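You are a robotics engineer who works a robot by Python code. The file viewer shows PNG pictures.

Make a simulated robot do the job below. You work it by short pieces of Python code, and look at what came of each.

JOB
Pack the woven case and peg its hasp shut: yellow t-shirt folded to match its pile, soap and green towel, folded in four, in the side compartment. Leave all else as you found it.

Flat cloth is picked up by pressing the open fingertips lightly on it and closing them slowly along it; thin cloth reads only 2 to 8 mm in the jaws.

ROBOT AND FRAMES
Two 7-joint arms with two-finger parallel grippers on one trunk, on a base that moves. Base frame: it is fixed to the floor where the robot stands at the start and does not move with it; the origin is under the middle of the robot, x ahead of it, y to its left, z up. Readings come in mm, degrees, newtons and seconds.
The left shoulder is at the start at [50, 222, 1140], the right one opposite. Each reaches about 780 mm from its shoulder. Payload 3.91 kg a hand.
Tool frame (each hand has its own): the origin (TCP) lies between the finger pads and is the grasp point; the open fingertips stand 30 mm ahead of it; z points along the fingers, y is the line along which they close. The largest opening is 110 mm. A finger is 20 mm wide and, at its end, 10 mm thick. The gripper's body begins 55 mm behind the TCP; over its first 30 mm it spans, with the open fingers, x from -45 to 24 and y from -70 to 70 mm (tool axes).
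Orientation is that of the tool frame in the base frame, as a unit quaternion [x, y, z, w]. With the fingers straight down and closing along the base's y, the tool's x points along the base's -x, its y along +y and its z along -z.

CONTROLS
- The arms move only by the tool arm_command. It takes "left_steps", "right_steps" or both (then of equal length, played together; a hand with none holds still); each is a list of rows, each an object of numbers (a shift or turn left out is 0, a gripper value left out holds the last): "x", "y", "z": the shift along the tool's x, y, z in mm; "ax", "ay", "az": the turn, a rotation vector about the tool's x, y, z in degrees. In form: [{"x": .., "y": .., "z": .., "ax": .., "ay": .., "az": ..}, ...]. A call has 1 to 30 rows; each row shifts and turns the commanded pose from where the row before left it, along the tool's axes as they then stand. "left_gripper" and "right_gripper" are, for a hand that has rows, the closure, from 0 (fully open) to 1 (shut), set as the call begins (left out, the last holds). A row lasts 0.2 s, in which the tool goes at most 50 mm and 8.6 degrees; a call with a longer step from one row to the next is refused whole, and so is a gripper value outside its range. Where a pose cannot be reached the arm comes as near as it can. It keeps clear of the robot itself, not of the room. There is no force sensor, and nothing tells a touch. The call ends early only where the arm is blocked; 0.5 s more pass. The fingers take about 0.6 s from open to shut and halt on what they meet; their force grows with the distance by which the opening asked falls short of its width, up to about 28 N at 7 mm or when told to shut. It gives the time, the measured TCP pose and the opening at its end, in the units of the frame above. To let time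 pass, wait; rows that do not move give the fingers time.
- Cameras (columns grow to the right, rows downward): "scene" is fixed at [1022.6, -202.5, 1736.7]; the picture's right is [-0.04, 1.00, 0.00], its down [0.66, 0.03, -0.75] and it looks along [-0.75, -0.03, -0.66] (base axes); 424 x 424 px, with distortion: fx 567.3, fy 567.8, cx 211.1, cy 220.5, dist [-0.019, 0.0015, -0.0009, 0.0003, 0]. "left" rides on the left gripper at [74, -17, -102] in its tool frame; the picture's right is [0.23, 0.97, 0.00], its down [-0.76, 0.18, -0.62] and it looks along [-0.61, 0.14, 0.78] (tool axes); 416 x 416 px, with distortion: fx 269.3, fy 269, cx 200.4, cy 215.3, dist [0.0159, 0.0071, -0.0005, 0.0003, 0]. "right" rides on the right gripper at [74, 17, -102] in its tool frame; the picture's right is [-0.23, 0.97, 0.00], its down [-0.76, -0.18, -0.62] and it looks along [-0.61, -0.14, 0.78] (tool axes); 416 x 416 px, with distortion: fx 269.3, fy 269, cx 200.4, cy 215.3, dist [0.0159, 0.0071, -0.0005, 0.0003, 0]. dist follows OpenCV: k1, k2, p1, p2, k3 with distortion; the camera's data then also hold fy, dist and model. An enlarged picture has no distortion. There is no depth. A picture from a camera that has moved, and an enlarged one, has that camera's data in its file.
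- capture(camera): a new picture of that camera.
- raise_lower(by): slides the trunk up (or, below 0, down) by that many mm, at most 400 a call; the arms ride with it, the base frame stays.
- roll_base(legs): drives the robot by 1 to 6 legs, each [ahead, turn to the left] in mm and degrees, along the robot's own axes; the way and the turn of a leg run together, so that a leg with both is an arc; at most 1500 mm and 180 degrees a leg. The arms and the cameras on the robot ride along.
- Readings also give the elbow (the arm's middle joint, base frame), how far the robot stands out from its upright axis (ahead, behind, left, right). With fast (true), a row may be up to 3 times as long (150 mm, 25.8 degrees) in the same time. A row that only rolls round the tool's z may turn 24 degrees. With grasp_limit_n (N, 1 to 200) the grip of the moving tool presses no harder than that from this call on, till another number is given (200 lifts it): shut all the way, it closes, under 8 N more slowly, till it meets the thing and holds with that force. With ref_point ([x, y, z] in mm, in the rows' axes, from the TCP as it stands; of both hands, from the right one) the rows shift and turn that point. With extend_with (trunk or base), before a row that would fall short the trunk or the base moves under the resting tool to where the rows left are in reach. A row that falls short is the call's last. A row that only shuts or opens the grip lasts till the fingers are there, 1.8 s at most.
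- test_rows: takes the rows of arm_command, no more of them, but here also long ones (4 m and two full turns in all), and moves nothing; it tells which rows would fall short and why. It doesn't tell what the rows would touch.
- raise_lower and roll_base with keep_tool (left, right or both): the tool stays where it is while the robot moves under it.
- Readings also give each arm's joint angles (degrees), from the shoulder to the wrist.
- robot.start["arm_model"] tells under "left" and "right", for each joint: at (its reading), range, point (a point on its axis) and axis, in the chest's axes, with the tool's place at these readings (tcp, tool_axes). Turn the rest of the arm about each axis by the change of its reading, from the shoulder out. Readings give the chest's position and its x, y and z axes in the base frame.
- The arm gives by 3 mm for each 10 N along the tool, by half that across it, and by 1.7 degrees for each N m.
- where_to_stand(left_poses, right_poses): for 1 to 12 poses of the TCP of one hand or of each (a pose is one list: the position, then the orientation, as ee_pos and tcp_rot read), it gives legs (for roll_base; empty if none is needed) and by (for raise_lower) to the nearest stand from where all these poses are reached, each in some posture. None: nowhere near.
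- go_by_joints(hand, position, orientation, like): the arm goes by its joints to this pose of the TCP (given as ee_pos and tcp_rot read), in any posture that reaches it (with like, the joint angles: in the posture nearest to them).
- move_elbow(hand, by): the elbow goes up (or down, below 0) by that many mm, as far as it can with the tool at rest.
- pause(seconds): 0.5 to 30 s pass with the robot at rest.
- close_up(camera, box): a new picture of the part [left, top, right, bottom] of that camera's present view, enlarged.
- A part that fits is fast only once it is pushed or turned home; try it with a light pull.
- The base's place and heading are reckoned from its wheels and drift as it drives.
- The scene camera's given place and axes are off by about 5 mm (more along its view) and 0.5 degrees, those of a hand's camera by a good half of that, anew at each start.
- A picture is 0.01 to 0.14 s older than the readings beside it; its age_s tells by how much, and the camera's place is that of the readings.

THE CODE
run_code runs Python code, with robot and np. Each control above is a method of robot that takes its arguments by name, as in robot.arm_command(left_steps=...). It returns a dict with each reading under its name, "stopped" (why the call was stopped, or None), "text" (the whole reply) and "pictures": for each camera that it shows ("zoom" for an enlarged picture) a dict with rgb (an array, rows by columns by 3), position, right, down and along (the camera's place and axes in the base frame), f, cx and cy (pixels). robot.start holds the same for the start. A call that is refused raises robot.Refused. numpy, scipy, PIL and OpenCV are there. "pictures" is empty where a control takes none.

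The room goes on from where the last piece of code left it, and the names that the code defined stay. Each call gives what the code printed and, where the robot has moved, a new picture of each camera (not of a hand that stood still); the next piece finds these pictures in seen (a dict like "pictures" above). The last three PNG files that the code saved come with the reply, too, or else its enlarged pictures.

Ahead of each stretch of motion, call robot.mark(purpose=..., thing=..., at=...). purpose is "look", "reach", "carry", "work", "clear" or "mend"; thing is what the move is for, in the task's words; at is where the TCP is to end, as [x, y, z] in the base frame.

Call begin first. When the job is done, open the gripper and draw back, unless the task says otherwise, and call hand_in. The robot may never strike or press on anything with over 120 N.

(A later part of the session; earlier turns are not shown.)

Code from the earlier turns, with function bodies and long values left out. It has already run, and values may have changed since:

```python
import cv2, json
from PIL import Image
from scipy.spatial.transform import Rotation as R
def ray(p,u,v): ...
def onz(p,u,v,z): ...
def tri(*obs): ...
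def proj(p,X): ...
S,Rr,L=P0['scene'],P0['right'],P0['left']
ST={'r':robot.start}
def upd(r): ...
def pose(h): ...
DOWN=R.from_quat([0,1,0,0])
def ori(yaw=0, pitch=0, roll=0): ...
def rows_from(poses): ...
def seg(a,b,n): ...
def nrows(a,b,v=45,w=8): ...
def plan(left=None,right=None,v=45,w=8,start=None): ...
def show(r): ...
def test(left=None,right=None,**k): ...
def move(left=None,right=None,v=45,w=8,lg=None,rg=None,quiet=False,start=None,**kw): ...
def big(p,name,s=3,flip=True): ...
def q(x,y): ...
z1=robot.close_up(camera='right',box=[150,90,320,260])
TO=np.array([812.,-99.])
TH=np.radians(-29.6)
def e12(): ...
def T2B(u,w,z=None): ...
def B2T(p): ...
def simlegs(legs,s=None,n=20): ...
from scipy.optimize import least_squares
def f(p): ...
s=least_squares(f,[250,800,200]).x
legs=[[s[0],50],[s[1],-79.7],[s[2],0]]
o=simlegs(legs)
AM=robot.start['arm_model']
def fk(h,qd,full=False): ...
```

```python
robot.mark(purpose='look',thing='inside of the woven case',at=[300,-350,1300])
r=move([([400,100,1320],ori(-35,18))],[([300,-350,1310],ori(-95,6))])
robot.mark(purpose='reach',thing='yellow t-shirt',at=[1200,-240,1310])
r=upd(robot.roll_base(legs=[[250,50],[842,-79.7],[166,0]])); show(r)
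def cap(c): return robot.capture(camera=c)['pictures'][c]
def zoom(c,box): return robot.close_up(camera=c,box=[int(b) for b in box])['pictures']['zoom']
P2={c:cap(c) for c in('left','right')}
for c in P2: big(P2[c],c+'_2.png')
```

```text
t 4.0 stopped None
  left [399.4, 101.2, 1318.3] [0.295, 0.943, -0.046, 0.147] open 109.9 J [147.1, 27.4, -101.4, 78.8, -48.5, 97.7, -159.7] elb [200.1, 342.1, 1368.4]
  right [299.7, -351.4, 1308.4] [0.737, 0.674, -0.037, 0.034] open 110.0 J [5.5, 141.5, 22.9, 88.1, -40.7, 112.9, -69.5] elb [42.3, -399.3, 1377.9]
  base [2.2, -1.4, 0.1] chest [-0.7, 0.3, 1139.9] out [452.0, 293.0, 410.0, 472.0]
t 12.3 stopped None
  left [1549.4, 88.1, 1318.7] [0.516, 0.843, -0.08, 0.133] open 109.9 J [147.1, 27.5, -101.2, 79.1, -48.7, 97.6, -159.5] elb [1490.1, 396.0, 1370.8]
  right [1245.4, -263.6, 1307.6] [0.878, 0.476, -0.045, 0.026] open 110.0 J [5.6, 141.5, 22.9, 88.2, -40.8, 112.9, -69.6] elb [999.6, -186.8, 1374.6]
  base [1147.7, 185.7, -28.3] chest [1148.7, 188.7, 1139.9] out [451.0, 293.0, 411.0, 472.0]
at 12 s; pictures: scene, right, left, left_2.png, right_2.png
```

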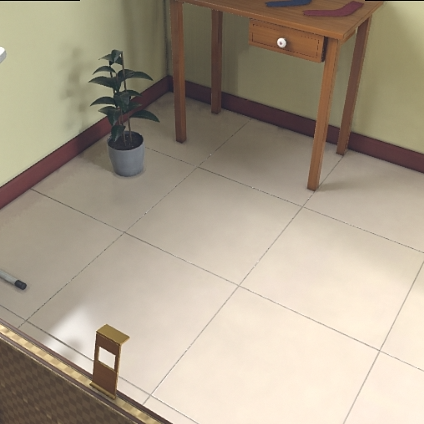

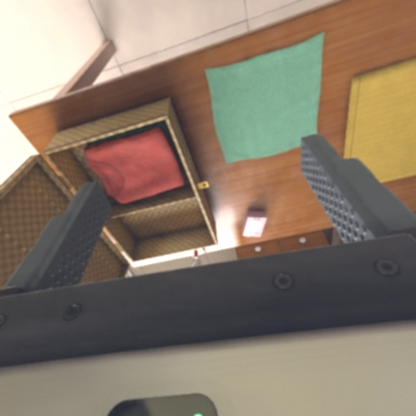

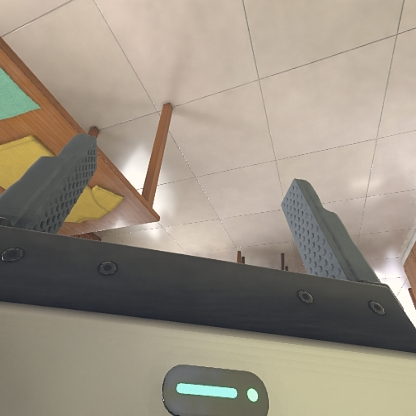

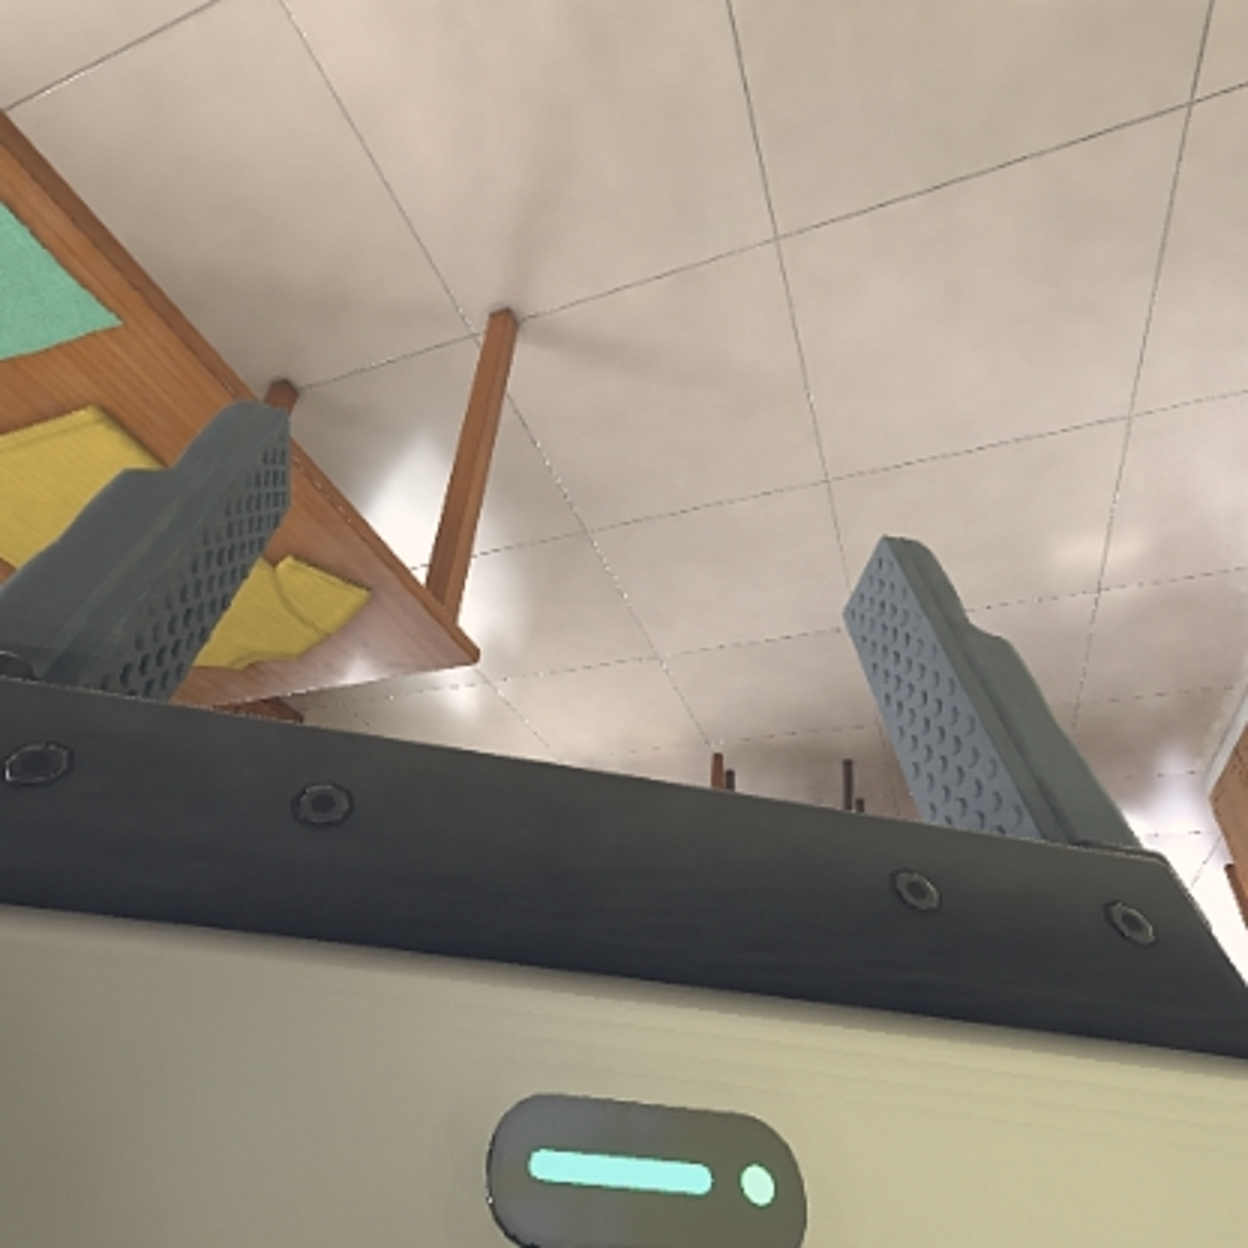

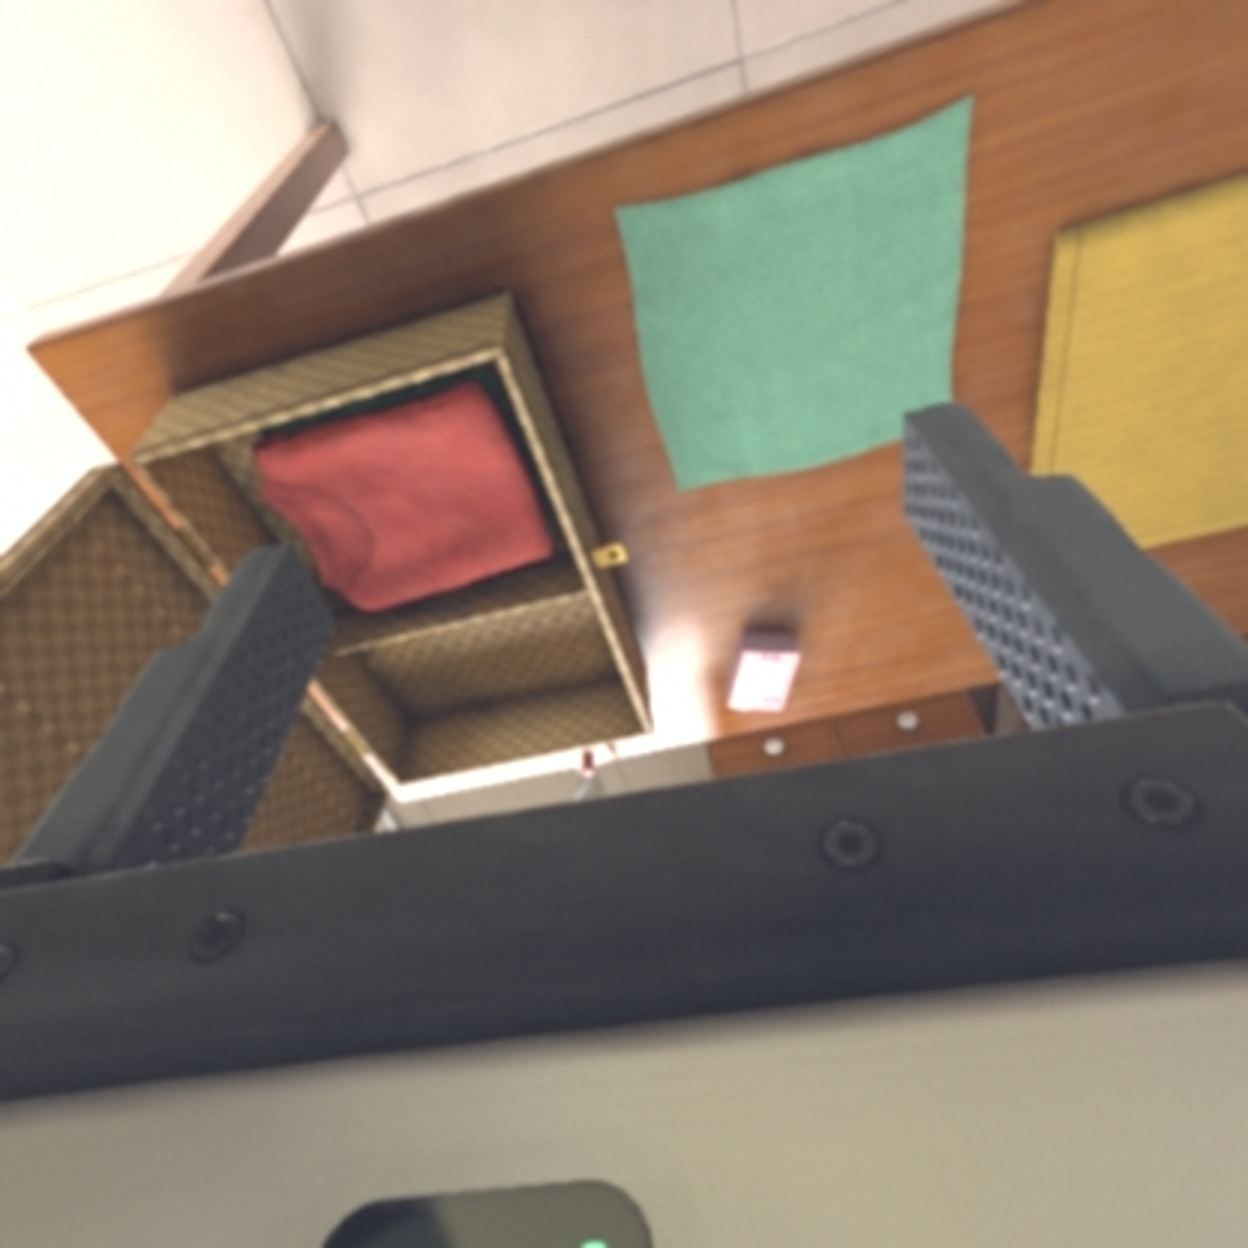

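```python
R2,L2=P2['right'],P2['left']
Z2a=zoom('right',[65,95,205,235]); Z2b=zoom('right',[170,160,290,280]); Z2c=zoom('right',[195,15,345,165])
big(Z2a,'a.png');big(Z2b,'b.png');big(Z2c,'c.png',2)
def tz(p,x,y,z): return B2T(onz(p,*q(x,y),z))
print('table',[tz(R2,*a,752) for a in [(28,348),(1020,0),(400,802),(1000,683)]],tz(L2,478,660,752),tz(L2,10,110,752))
print('towel',[tz(R2,*a,754) for a in [(615,210),(973,96),(680,491),(950,400)]])
print('shirt',[tz(R2,*a,754) for a in [(1057,234),(1033,470),(1150,548)]])
print('case rim',[tz(R2,*a,864) for a in [(135,457),(502,350),(650,733),(397,790),(335,655),(590,592)]],'foot',tz(R2,511,291,752),tz(R2,175,397,752))
print('soap',[tz(R2,*a,780) for a in [(742,650),(801,651),(783,711),(728,708)]])
for z in(780,800,820): print('pile',z,[tz(R2,*a,z) for a in [(255,447),(478,382),(553,555),(365,612)]])
```

```text
table [array([-26.8,  -5.2, 752. ]), array([730.2,  -7.8, 752. ]), array([-29.5, 659. , 752. ]), array([753.2, 662.6, 752. ])] [1312.9    4.2  752. ] [547.2 -15.2 752. ]
towel [array([453.8,  30.9, 754. ]), array([703.3,  35.3, 754. ]), array([447. , 281.6, 754. ]), array([691.9, 261.4, 754. ])]
shirt [array([767.2, 145.1, 754. ]), array([767.1, 358.8, 754. ]), array([888.1, 493.1, 754. ])]
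case rim [array([ 72.1,  58.1, 864. ]), array([361.2,  60.4, 864. ]), array([358.2, 488.9, 864. ]), array([ 65.7, 496.9, 864. ]), array([107. , 287.1, 864. ]), array([355. , 285.4, 864. ])] foot [360.2  63.3 752. ] [ 56.9  63.6 752. ]
soap [array([468.6, 483.6, 780. ]), array([529.9, 505. , 780. ]), array([497.9, 599. , 780. ]), array([437. , 573.5, 780. ])]
pile 780 [array([110.2, 112.5, 780. ]), array([314.1, 113.3, 780. ]), array([314.9, 298.5, 780. ]), array([108.3, 310.2, 780. ])]
pile 800 [array([122.1, 103.8, 800. ]), array([319.5, 104.6, 800. ]), array([320.3, 283.9, 800. ]), array([120.3, 295.3, 800. ])]
pile 820 [array([134.1,  95.2, 820. ]), array([324.9,  96. , 820. ]), array([325.7, 269.3, 820. ]), array([132.3, 280.3, 820. ])]
at 12 s; pictures: a.png, b.png, c.png
```

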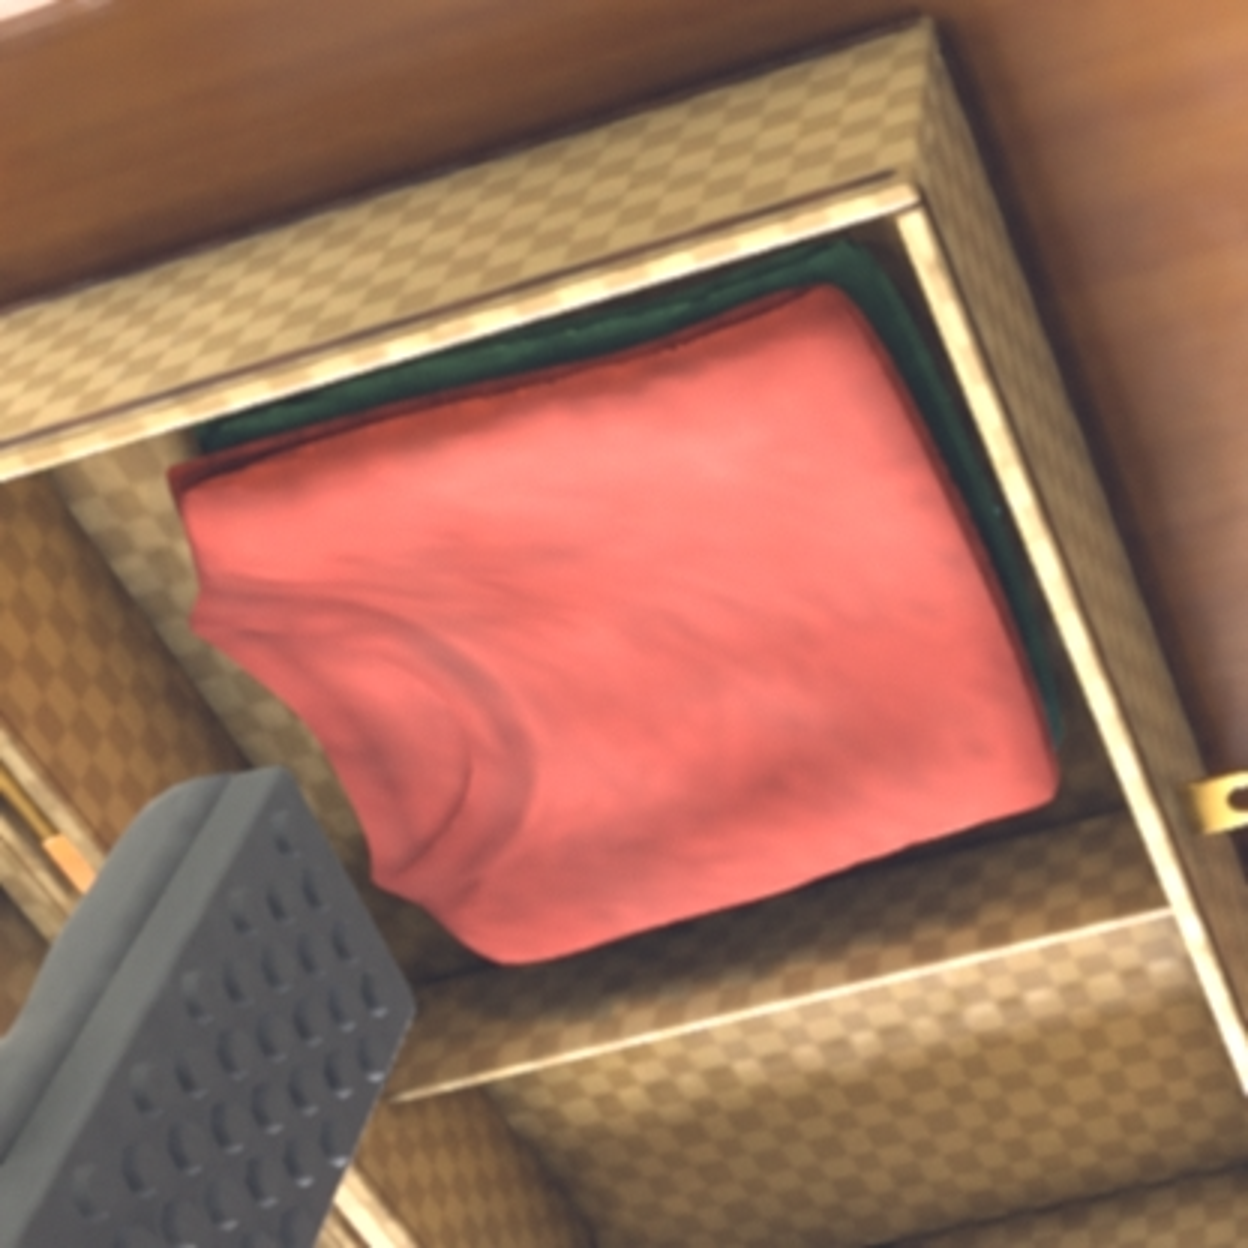

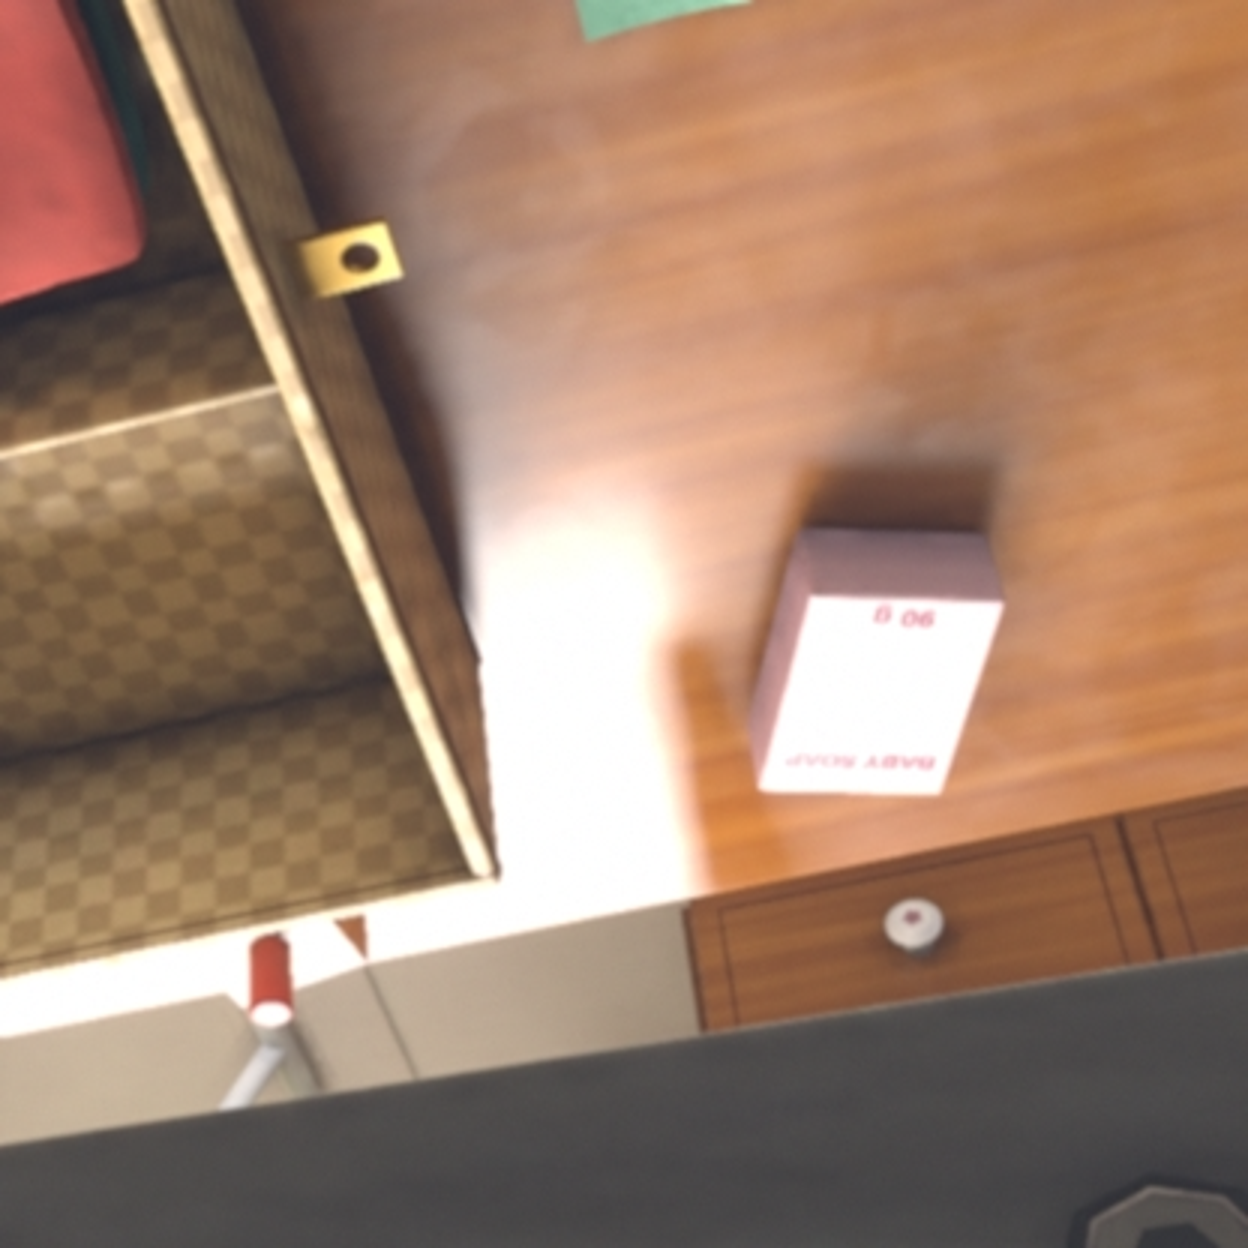

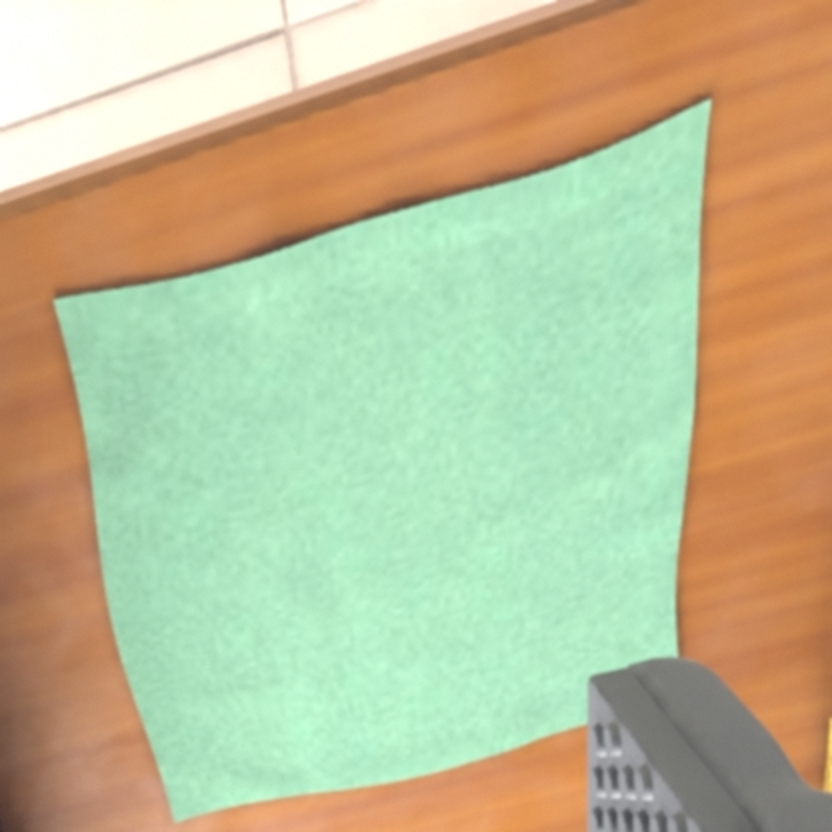

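```python
im=Image.fromarray(S['rgb']).crop((200,150,424,424)).resize((224*5,274*5),Image.LANCZOS)
a=np.array(im).copy()
def pp(X): 
    u=proj(S,X)[0]; return (int((u[0]+.5-200)*5),int((u[1]+.5-150)*5))
for z in range(0,1100,100):
    for x,col in((0,(255,0,0)),(100,(0,160,0)),(200,(0,0,255))):
        cv2.circle(a,pp([x,0,z]),3,col,-1); cv2.putText(a,str(z),pp([x,0,z]),0,.45,col,1)
Image.fromarray(a).save('a.png')
Z2d=zoom('left',[0,110,170,280]); big(Z2d,'b.png')
```

```text
at 12 s; pictures: a.png, b.png
```

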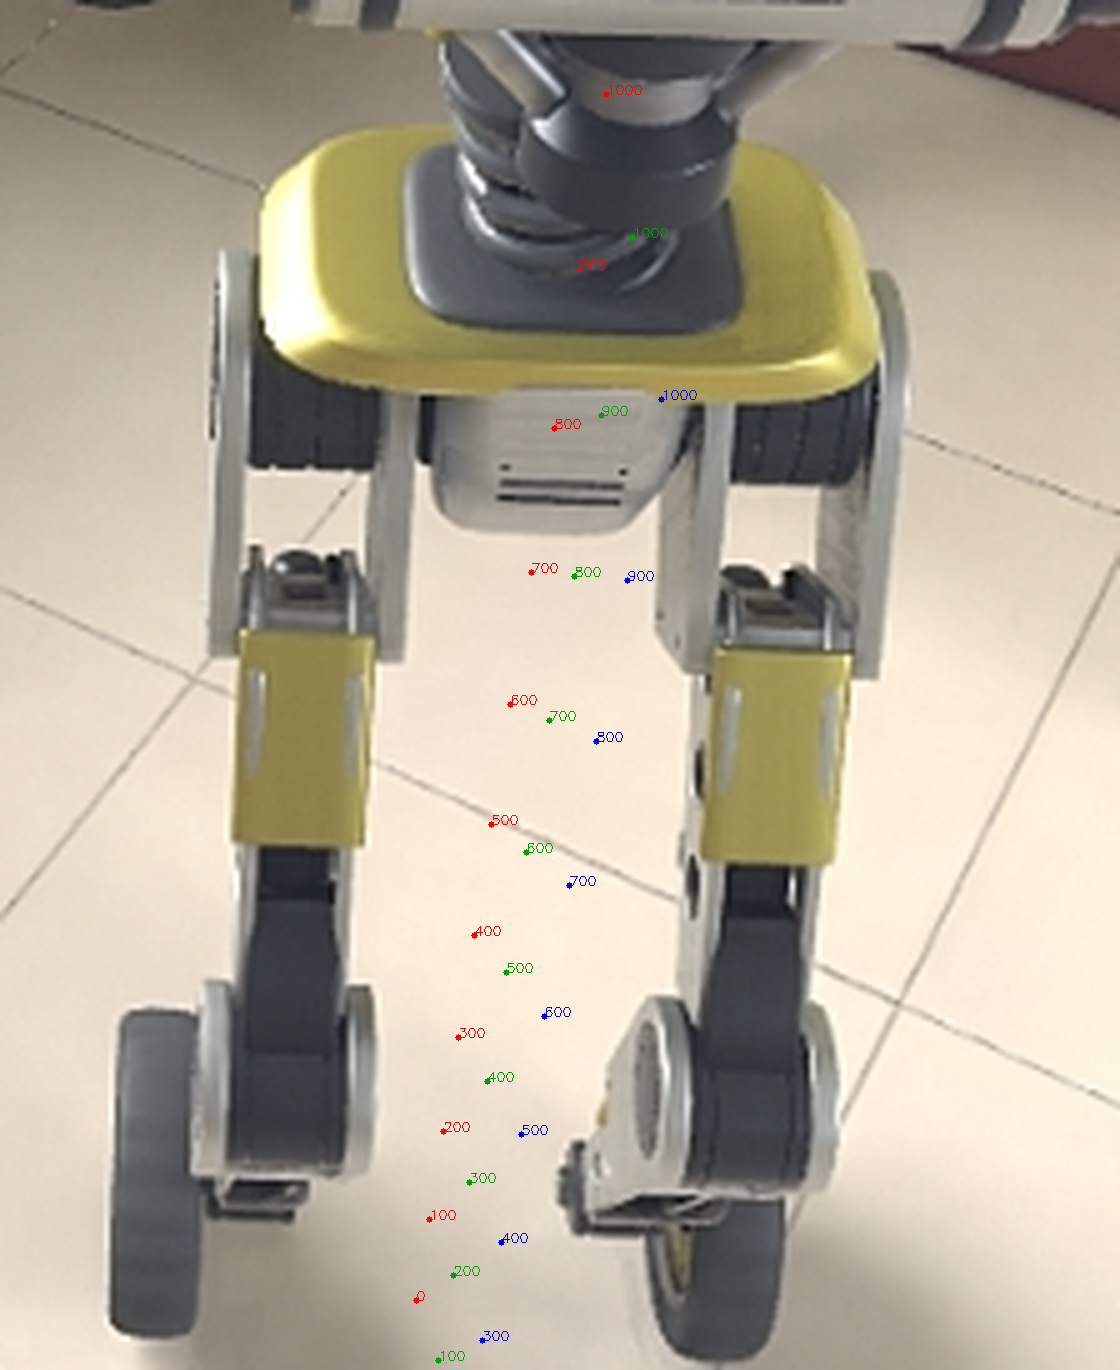

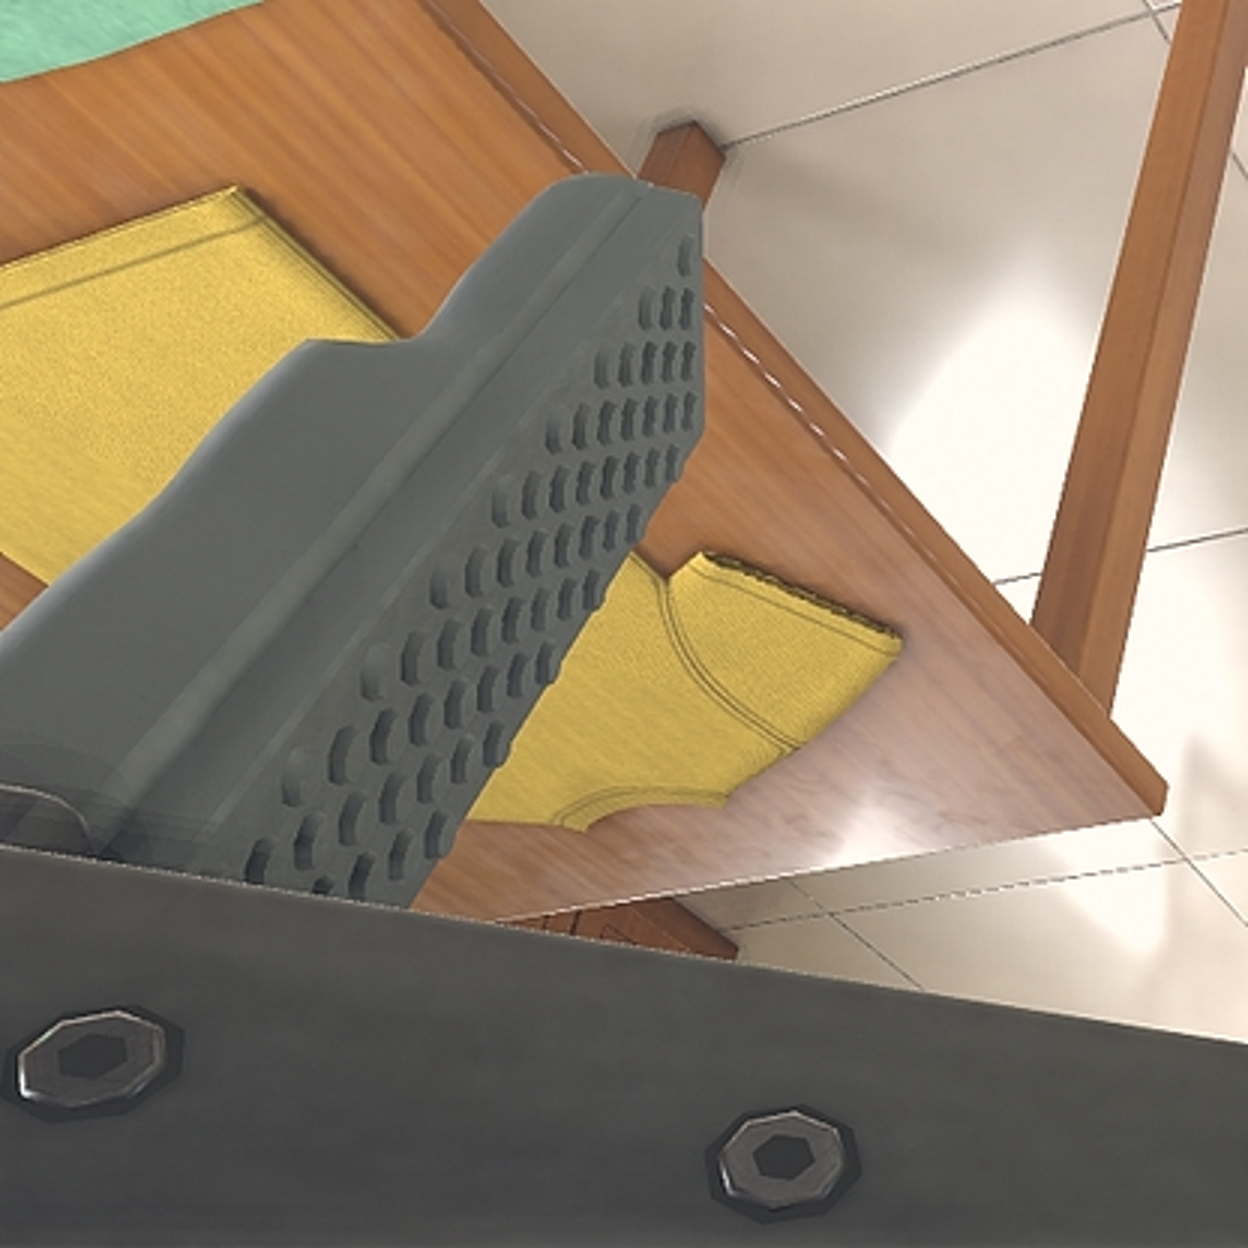

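```python
TO=T2B(-27,-4)
print(B2T(ST['r']['robot x, y, heading'][:2]))
try:
    print(robot.test_rows(left_steps=[{'z':-1,'gripper':0.5}])['text'])
except Exception as e: print('refused',e)
robot.mark(purpose='reach',thing='yellow t-shirt',at=T2B(1170,-30,1310).tolist())
r=upd(robot.roll_base(legs=[[690,-2.5]])); show(r)
print(B2T(ST['r']['robot x, y, heading'][:2]))
P3={c:cap(c) for c in('left','right')}
def topview(p,z,u0,u1,w0,w1,s=2.0,name=None,grid=50):
    # as the robot sees it from the left side: w up, u to the left
    us=np.arange(u1,u0,-1/s); ws=np.arange(w1,w0,-1/s); U,Wv=np.meshgrid(us,ws); e1,e2=e12()
    X=np.stack([TO[0]+U*e1[0]+Wv*e2[0],TO[1]+U*e1[1]+Wv*e2[1],np.full(U.shape,float(z))],-1)-np.array(p['position'])
    zc=X@p['along']; x=X@p['right']/zc; y=X@p['down']/zc
    d=p.get('dist',None)
    if d is not None:
        r2=x*x+y*y; k=1+d[0]*r2+d[1]*r2*r2; x,y=x*k+2*d[2]*x*y+d[3]*(r2+2*x*x), y*k+d[2]*(r2+2*y*y)+2*d[3]*x*y
    mx=(p['f']*x+p['cx']).astype('f4'); my=(p.get('fy',p['f'])*y+p['cy']).astype('f4'); mx[zc<=0]=-9
    a=cv2.remap(p['rgb'],mx,my,cv2.INTER_CUBIC)
    if grid:
        b=a.copy()
        for u in range(int(np.ceil(u0/grid))*grid,int(u1),grid):
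            c=int(round((u1-u)*s)); cv2.line(b,(c,0),(c,b.shape[0]),(0,0,255),1); cv2.putText(a,str(u),(c+2,12),0,.4,(255,255,255),1);cv2.putText(b,str(u),(c+2,12),0,.4,(255,255,255),1)
        for w in range(int(np.ceil(w0/grid))*grid,int(w1),grid):
            c=int(round((w1-w)*s)); cv2.line(b,(0,c),(b.shape[1],c),(0,0,255),1); cv2.putText(a,str(w),(2,c-2),0,.4,(255,255,255),1);cv2.putText(b,str(w),(2,c-2),0,.4,(255,255,255),1)
        a=cv2.addWeighted(a,.65,b,.35,0)
    if name: Image.fromarray(a).save(name)
    return a
topview(P3['right'],754,700,1400,-50,700,1.6,'a.png');
```

```text
[ 178.3 -409.4]
refused a row must be an object with the names that the interface gives
t 16.2 stopped None
  left [2151.4, -255.8, 1319.0] [0.524, 0.837, -0.082, 0.133] open 109.9 J [147.1, 27.5, -101.2, 79.1, -48.7, 97.6, -159.5] elb [2094.4, 53.7, 1365.7]
  right [1842.0, -602.0, 1307.6] [0.882, 0.469, -0.046, 0.025] open 110.0 J [5.6, 141.5, 22.9, 88.2, -40.8, 112.9, -69.6] elb [1599.8, -522.6, 1378.2]
  base [1755.9, -152.7, -29.0] chest [1753.2, -149.5, 1141.1] out [451.0, 293.0, 411.0, 472.0]
[ 874.2 -415.5]
at 16 s; pictures: scene, right, left, a.png
```

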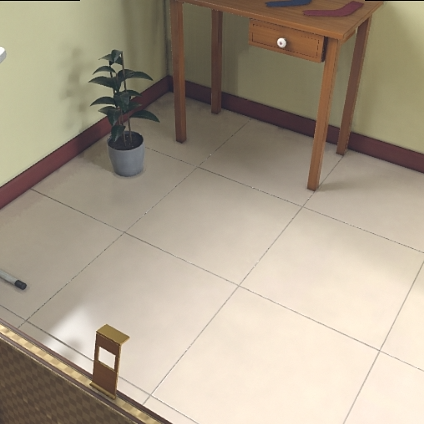

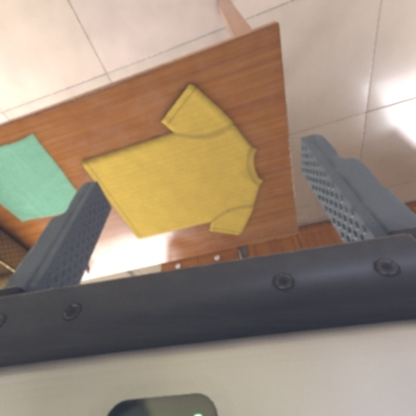

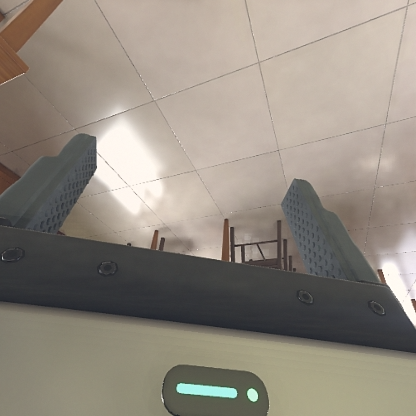

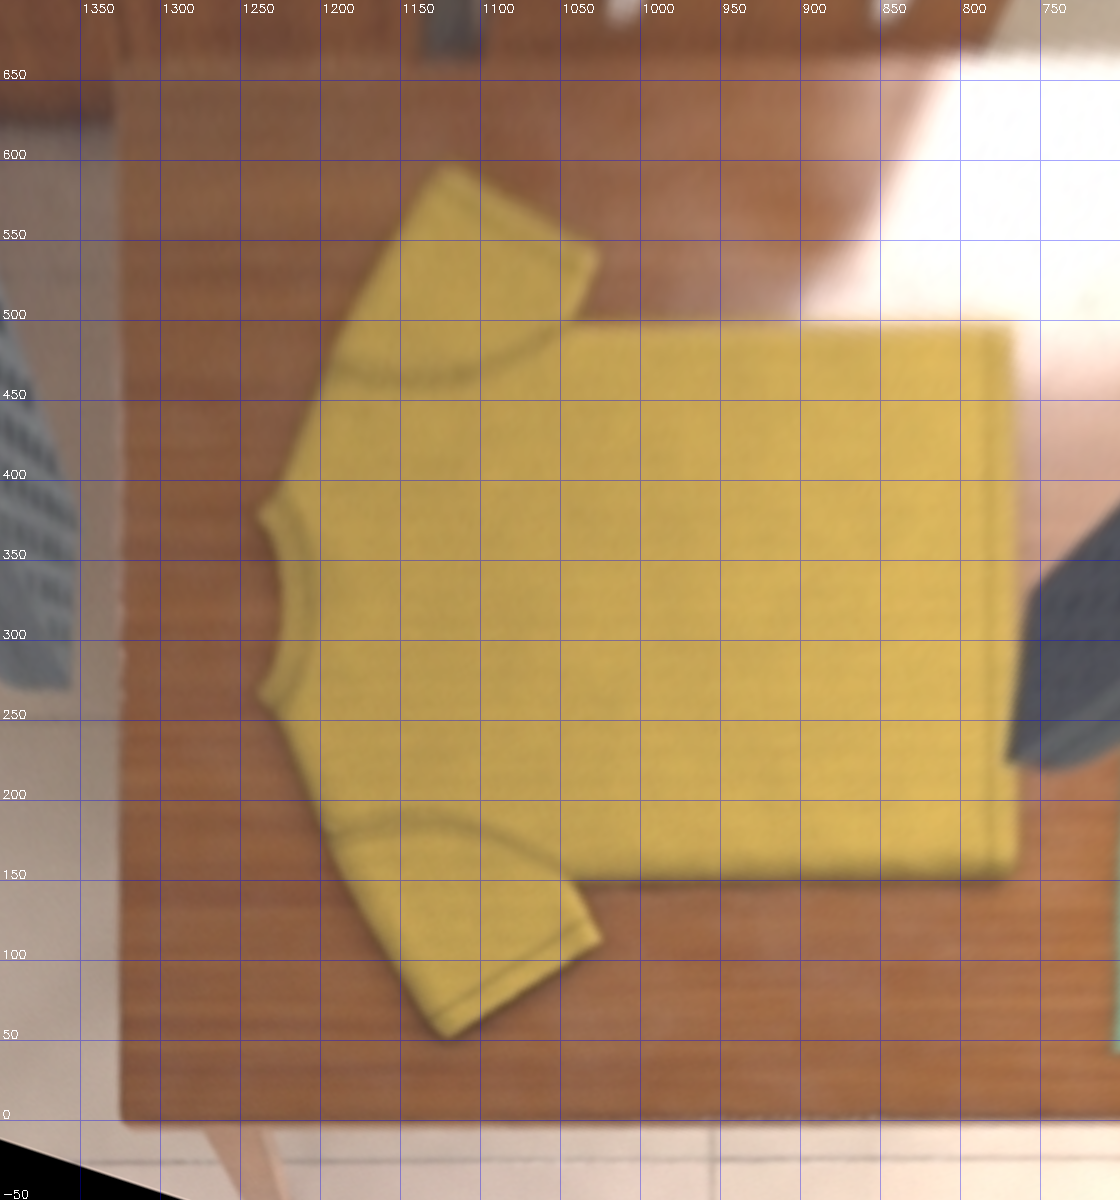

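```python
for z in(770,785,800,815):
    pts={n:tz(Z2a,*a,z)[:2] for n,a in dict(c1=(190,628),c2=(375,880),sh1=(168,470),sh2=(497,965),f1=(835,283),f2=(1058,795),m1=(520,382),m2=(790,885),mf=(975,530),g1=(845,240),g2=(200,425)).items()}
    print(z,pts,'collar',np.linalg.norm(pts['c1']-pts['c2']).round(1),'width',(pts['m2'][1]-pts['m1'][1]).round(1),'len',(pts['mf'][0]-(pts['c1'][0]+pts['c2'][0])/2).round(1))
topview(Z2a,790,50,450,30,400,3,'a.png');
Z3=zoom('right',[75,65,285,275]); topview(Z3,756,730,1350,-20,680,1.8,'b.png');
```

```text
770 {'c1': array([105.9, 166.9]), 'c2': array([108.3, 273. ]), 'sh1': array([130.5, 117.4]), 'sh2': array([128.7, 319.8]), 'f1': array([337.9, 120.9]), 'f2': array([339. , 308.2]), 'm1': array([241. , 122.3]), 'm2': array([240. , 317.2]), 'mf': array([347.7, 206.1]), 'g1': array([345.3, 110.2]), 'g2': array([147.4, 107.4])} collar 106.2 width 194.9 len 240.6
785 {'c1': array([115.5, 159.3]), 'c2': array([117.8, 262.9]), 'sh1': array([139.4, 111. ]), 'sh2': array([137.8, 308.6]), 'f1': array([341.9, 114.5]), 'f2': array([343.1, 297.3]), 'm1': array([247.4, 115.8]), 'm2': array([246.3, 306.1]), 'mf': array([351.5, 197.6]), 'g1': array([349.2, 104. ]), 'g2': array([156. , 101.3])} collar 103.6 width 190.3 len 234.9
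800 {'c1': array([125. , 151.7]), 'c2': array([127.3, 252.8]), 'sh1': array([148.4, 104.6]), 'sh2': array([146.8, 297.4]), 'f1': array([346., 108.]), 'f2': array([347.1, 286.4]), 'm1': array([253.7, 109.3]), 'm2': array([252.7, 294.9]), 'mf': array([355.3, 189.1]), 'g1': array([353. ,  97.8]), 'g2': array([164.5,  95.1])} collar 101.1 width 185.7 len 229.2
815 {'c1': array([134.6, 144.2]), 'c2': array([136.8, 242.8]), 'sh1': array([157.4,  98.2]), 'sh2': array([155.8, 286.3]), 'f1': array([350. , 101.5]), 'f2': array([351.1, 275.5]), 'm1': array([260.1, 102.8]), 'm2': array([259.1, 283.8]), 'mf': array([359.1, 180.7]), 'g1': array([356.9,  91.6]), 'g2': array([173.1,  89. ])} collar 98.6 width 181.0 len 223.5
at 16 s; pictures: a.png, b.png
```

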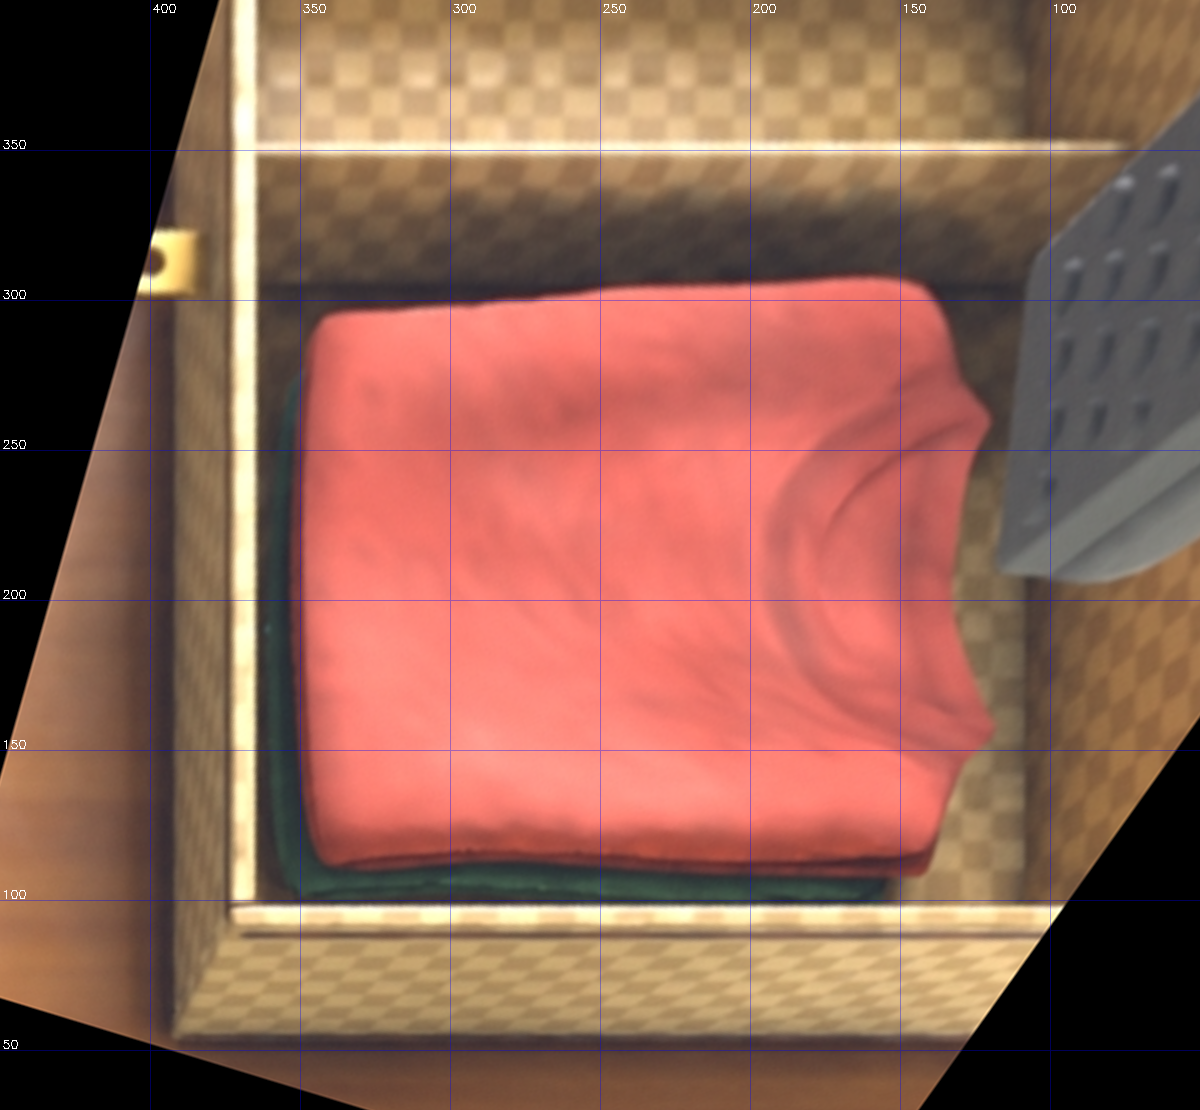

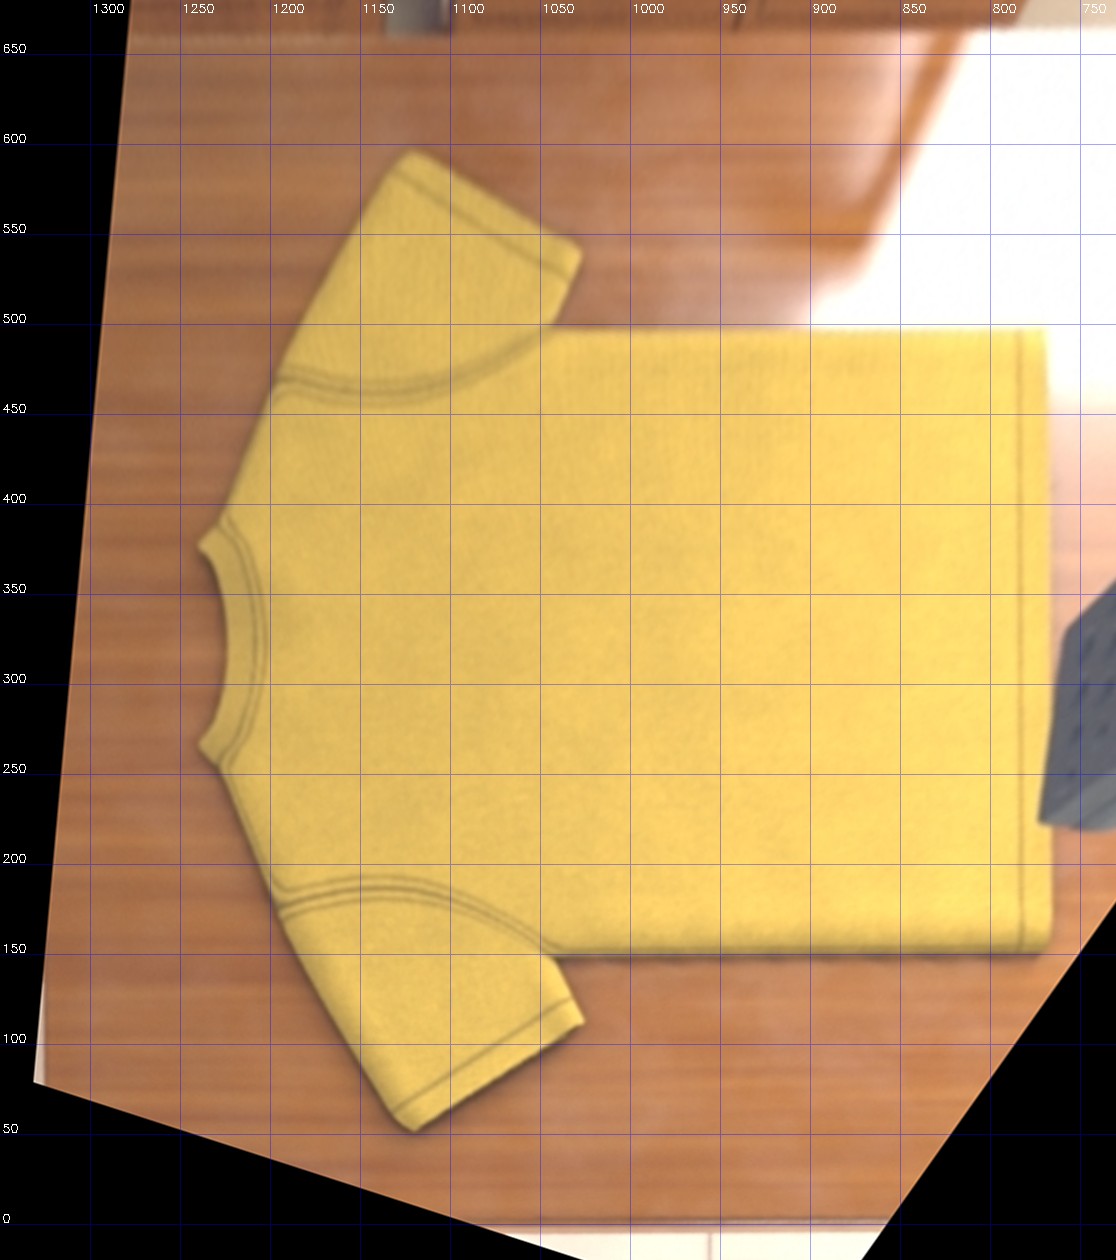

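```python
robot.mark(purpose='reach',thing='yellow t-shirt',at=T2B(1095,75,1310).tolist())
r=upd(robot.roll_base(legs=[[140,-90.6],[10,0]])); show(r)
print(B2T(ST['r']['robot x, y, heading'][:2]))
def HD(): return np.degrees(TH)-90
def TP(u,w,z,yaw=0,pitch=0,roll=0):
    # yaw about the vertical from facing +w; pitch tips the fingers toward +w, roll toward +u (both in table axes)
    return (T2B(u,w,z), R.from_euler('z',HD(),degrees=True)*R.from_euler('x',roll,degrees=True)*R.from_euler('y',-pitch,degrees=True)*R.from_euler('z',yaw,degrees=True)*DOWN)
def tip(u,w,z,yaw=0,pitch=0,roll=0):
    p,o=TP(u,w,z,yaw,pitch,roll); return (p-o.apply([0,0,30]),o)
def where(h):
    p,o=pose(h); return B2T(p+o.apply([0,0,30]))
print(where('left'),where('right'))
P4={c:cap(c) for c in('left','right')}
topview(P4['left'],756,600,1400,-50,700,1.4,'a.png');topview(P4['right'],756,0,800,-50,700,1.4,'b.png');
```

```text
t 21.2 stopped None
  left [1674.3, -678.1, 1319.0] [0.964, 0.217, -0.152, 0.035] open 109.9 J [147.0, 27.5, -101.1, 79.1, -48.7, 97.7, -159.5] elb [1980.5, -630.0, 1367.3]
  right [1330.5, -365.3, 1308.8] [0.954, -0.296, -0.05, -0.014] open 110.0 J [5.6, 141.5, 22.9, 88.2, -40.8, 112.9, -69.6] elb [1410.9, -122.8, 1378.5]
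  base [1783.5, -281.5, -119.4] chest [1782.8, -280.2, 1140.4] out [451.0, 293.0, 411.0, 472.0]
[ 961.9 -317.2]
[1057.5   89.2 1290.5] [ 606.3  -20.7 1279. ]
at 21 s; pictures: scene, right, left, a.png, b.png
```

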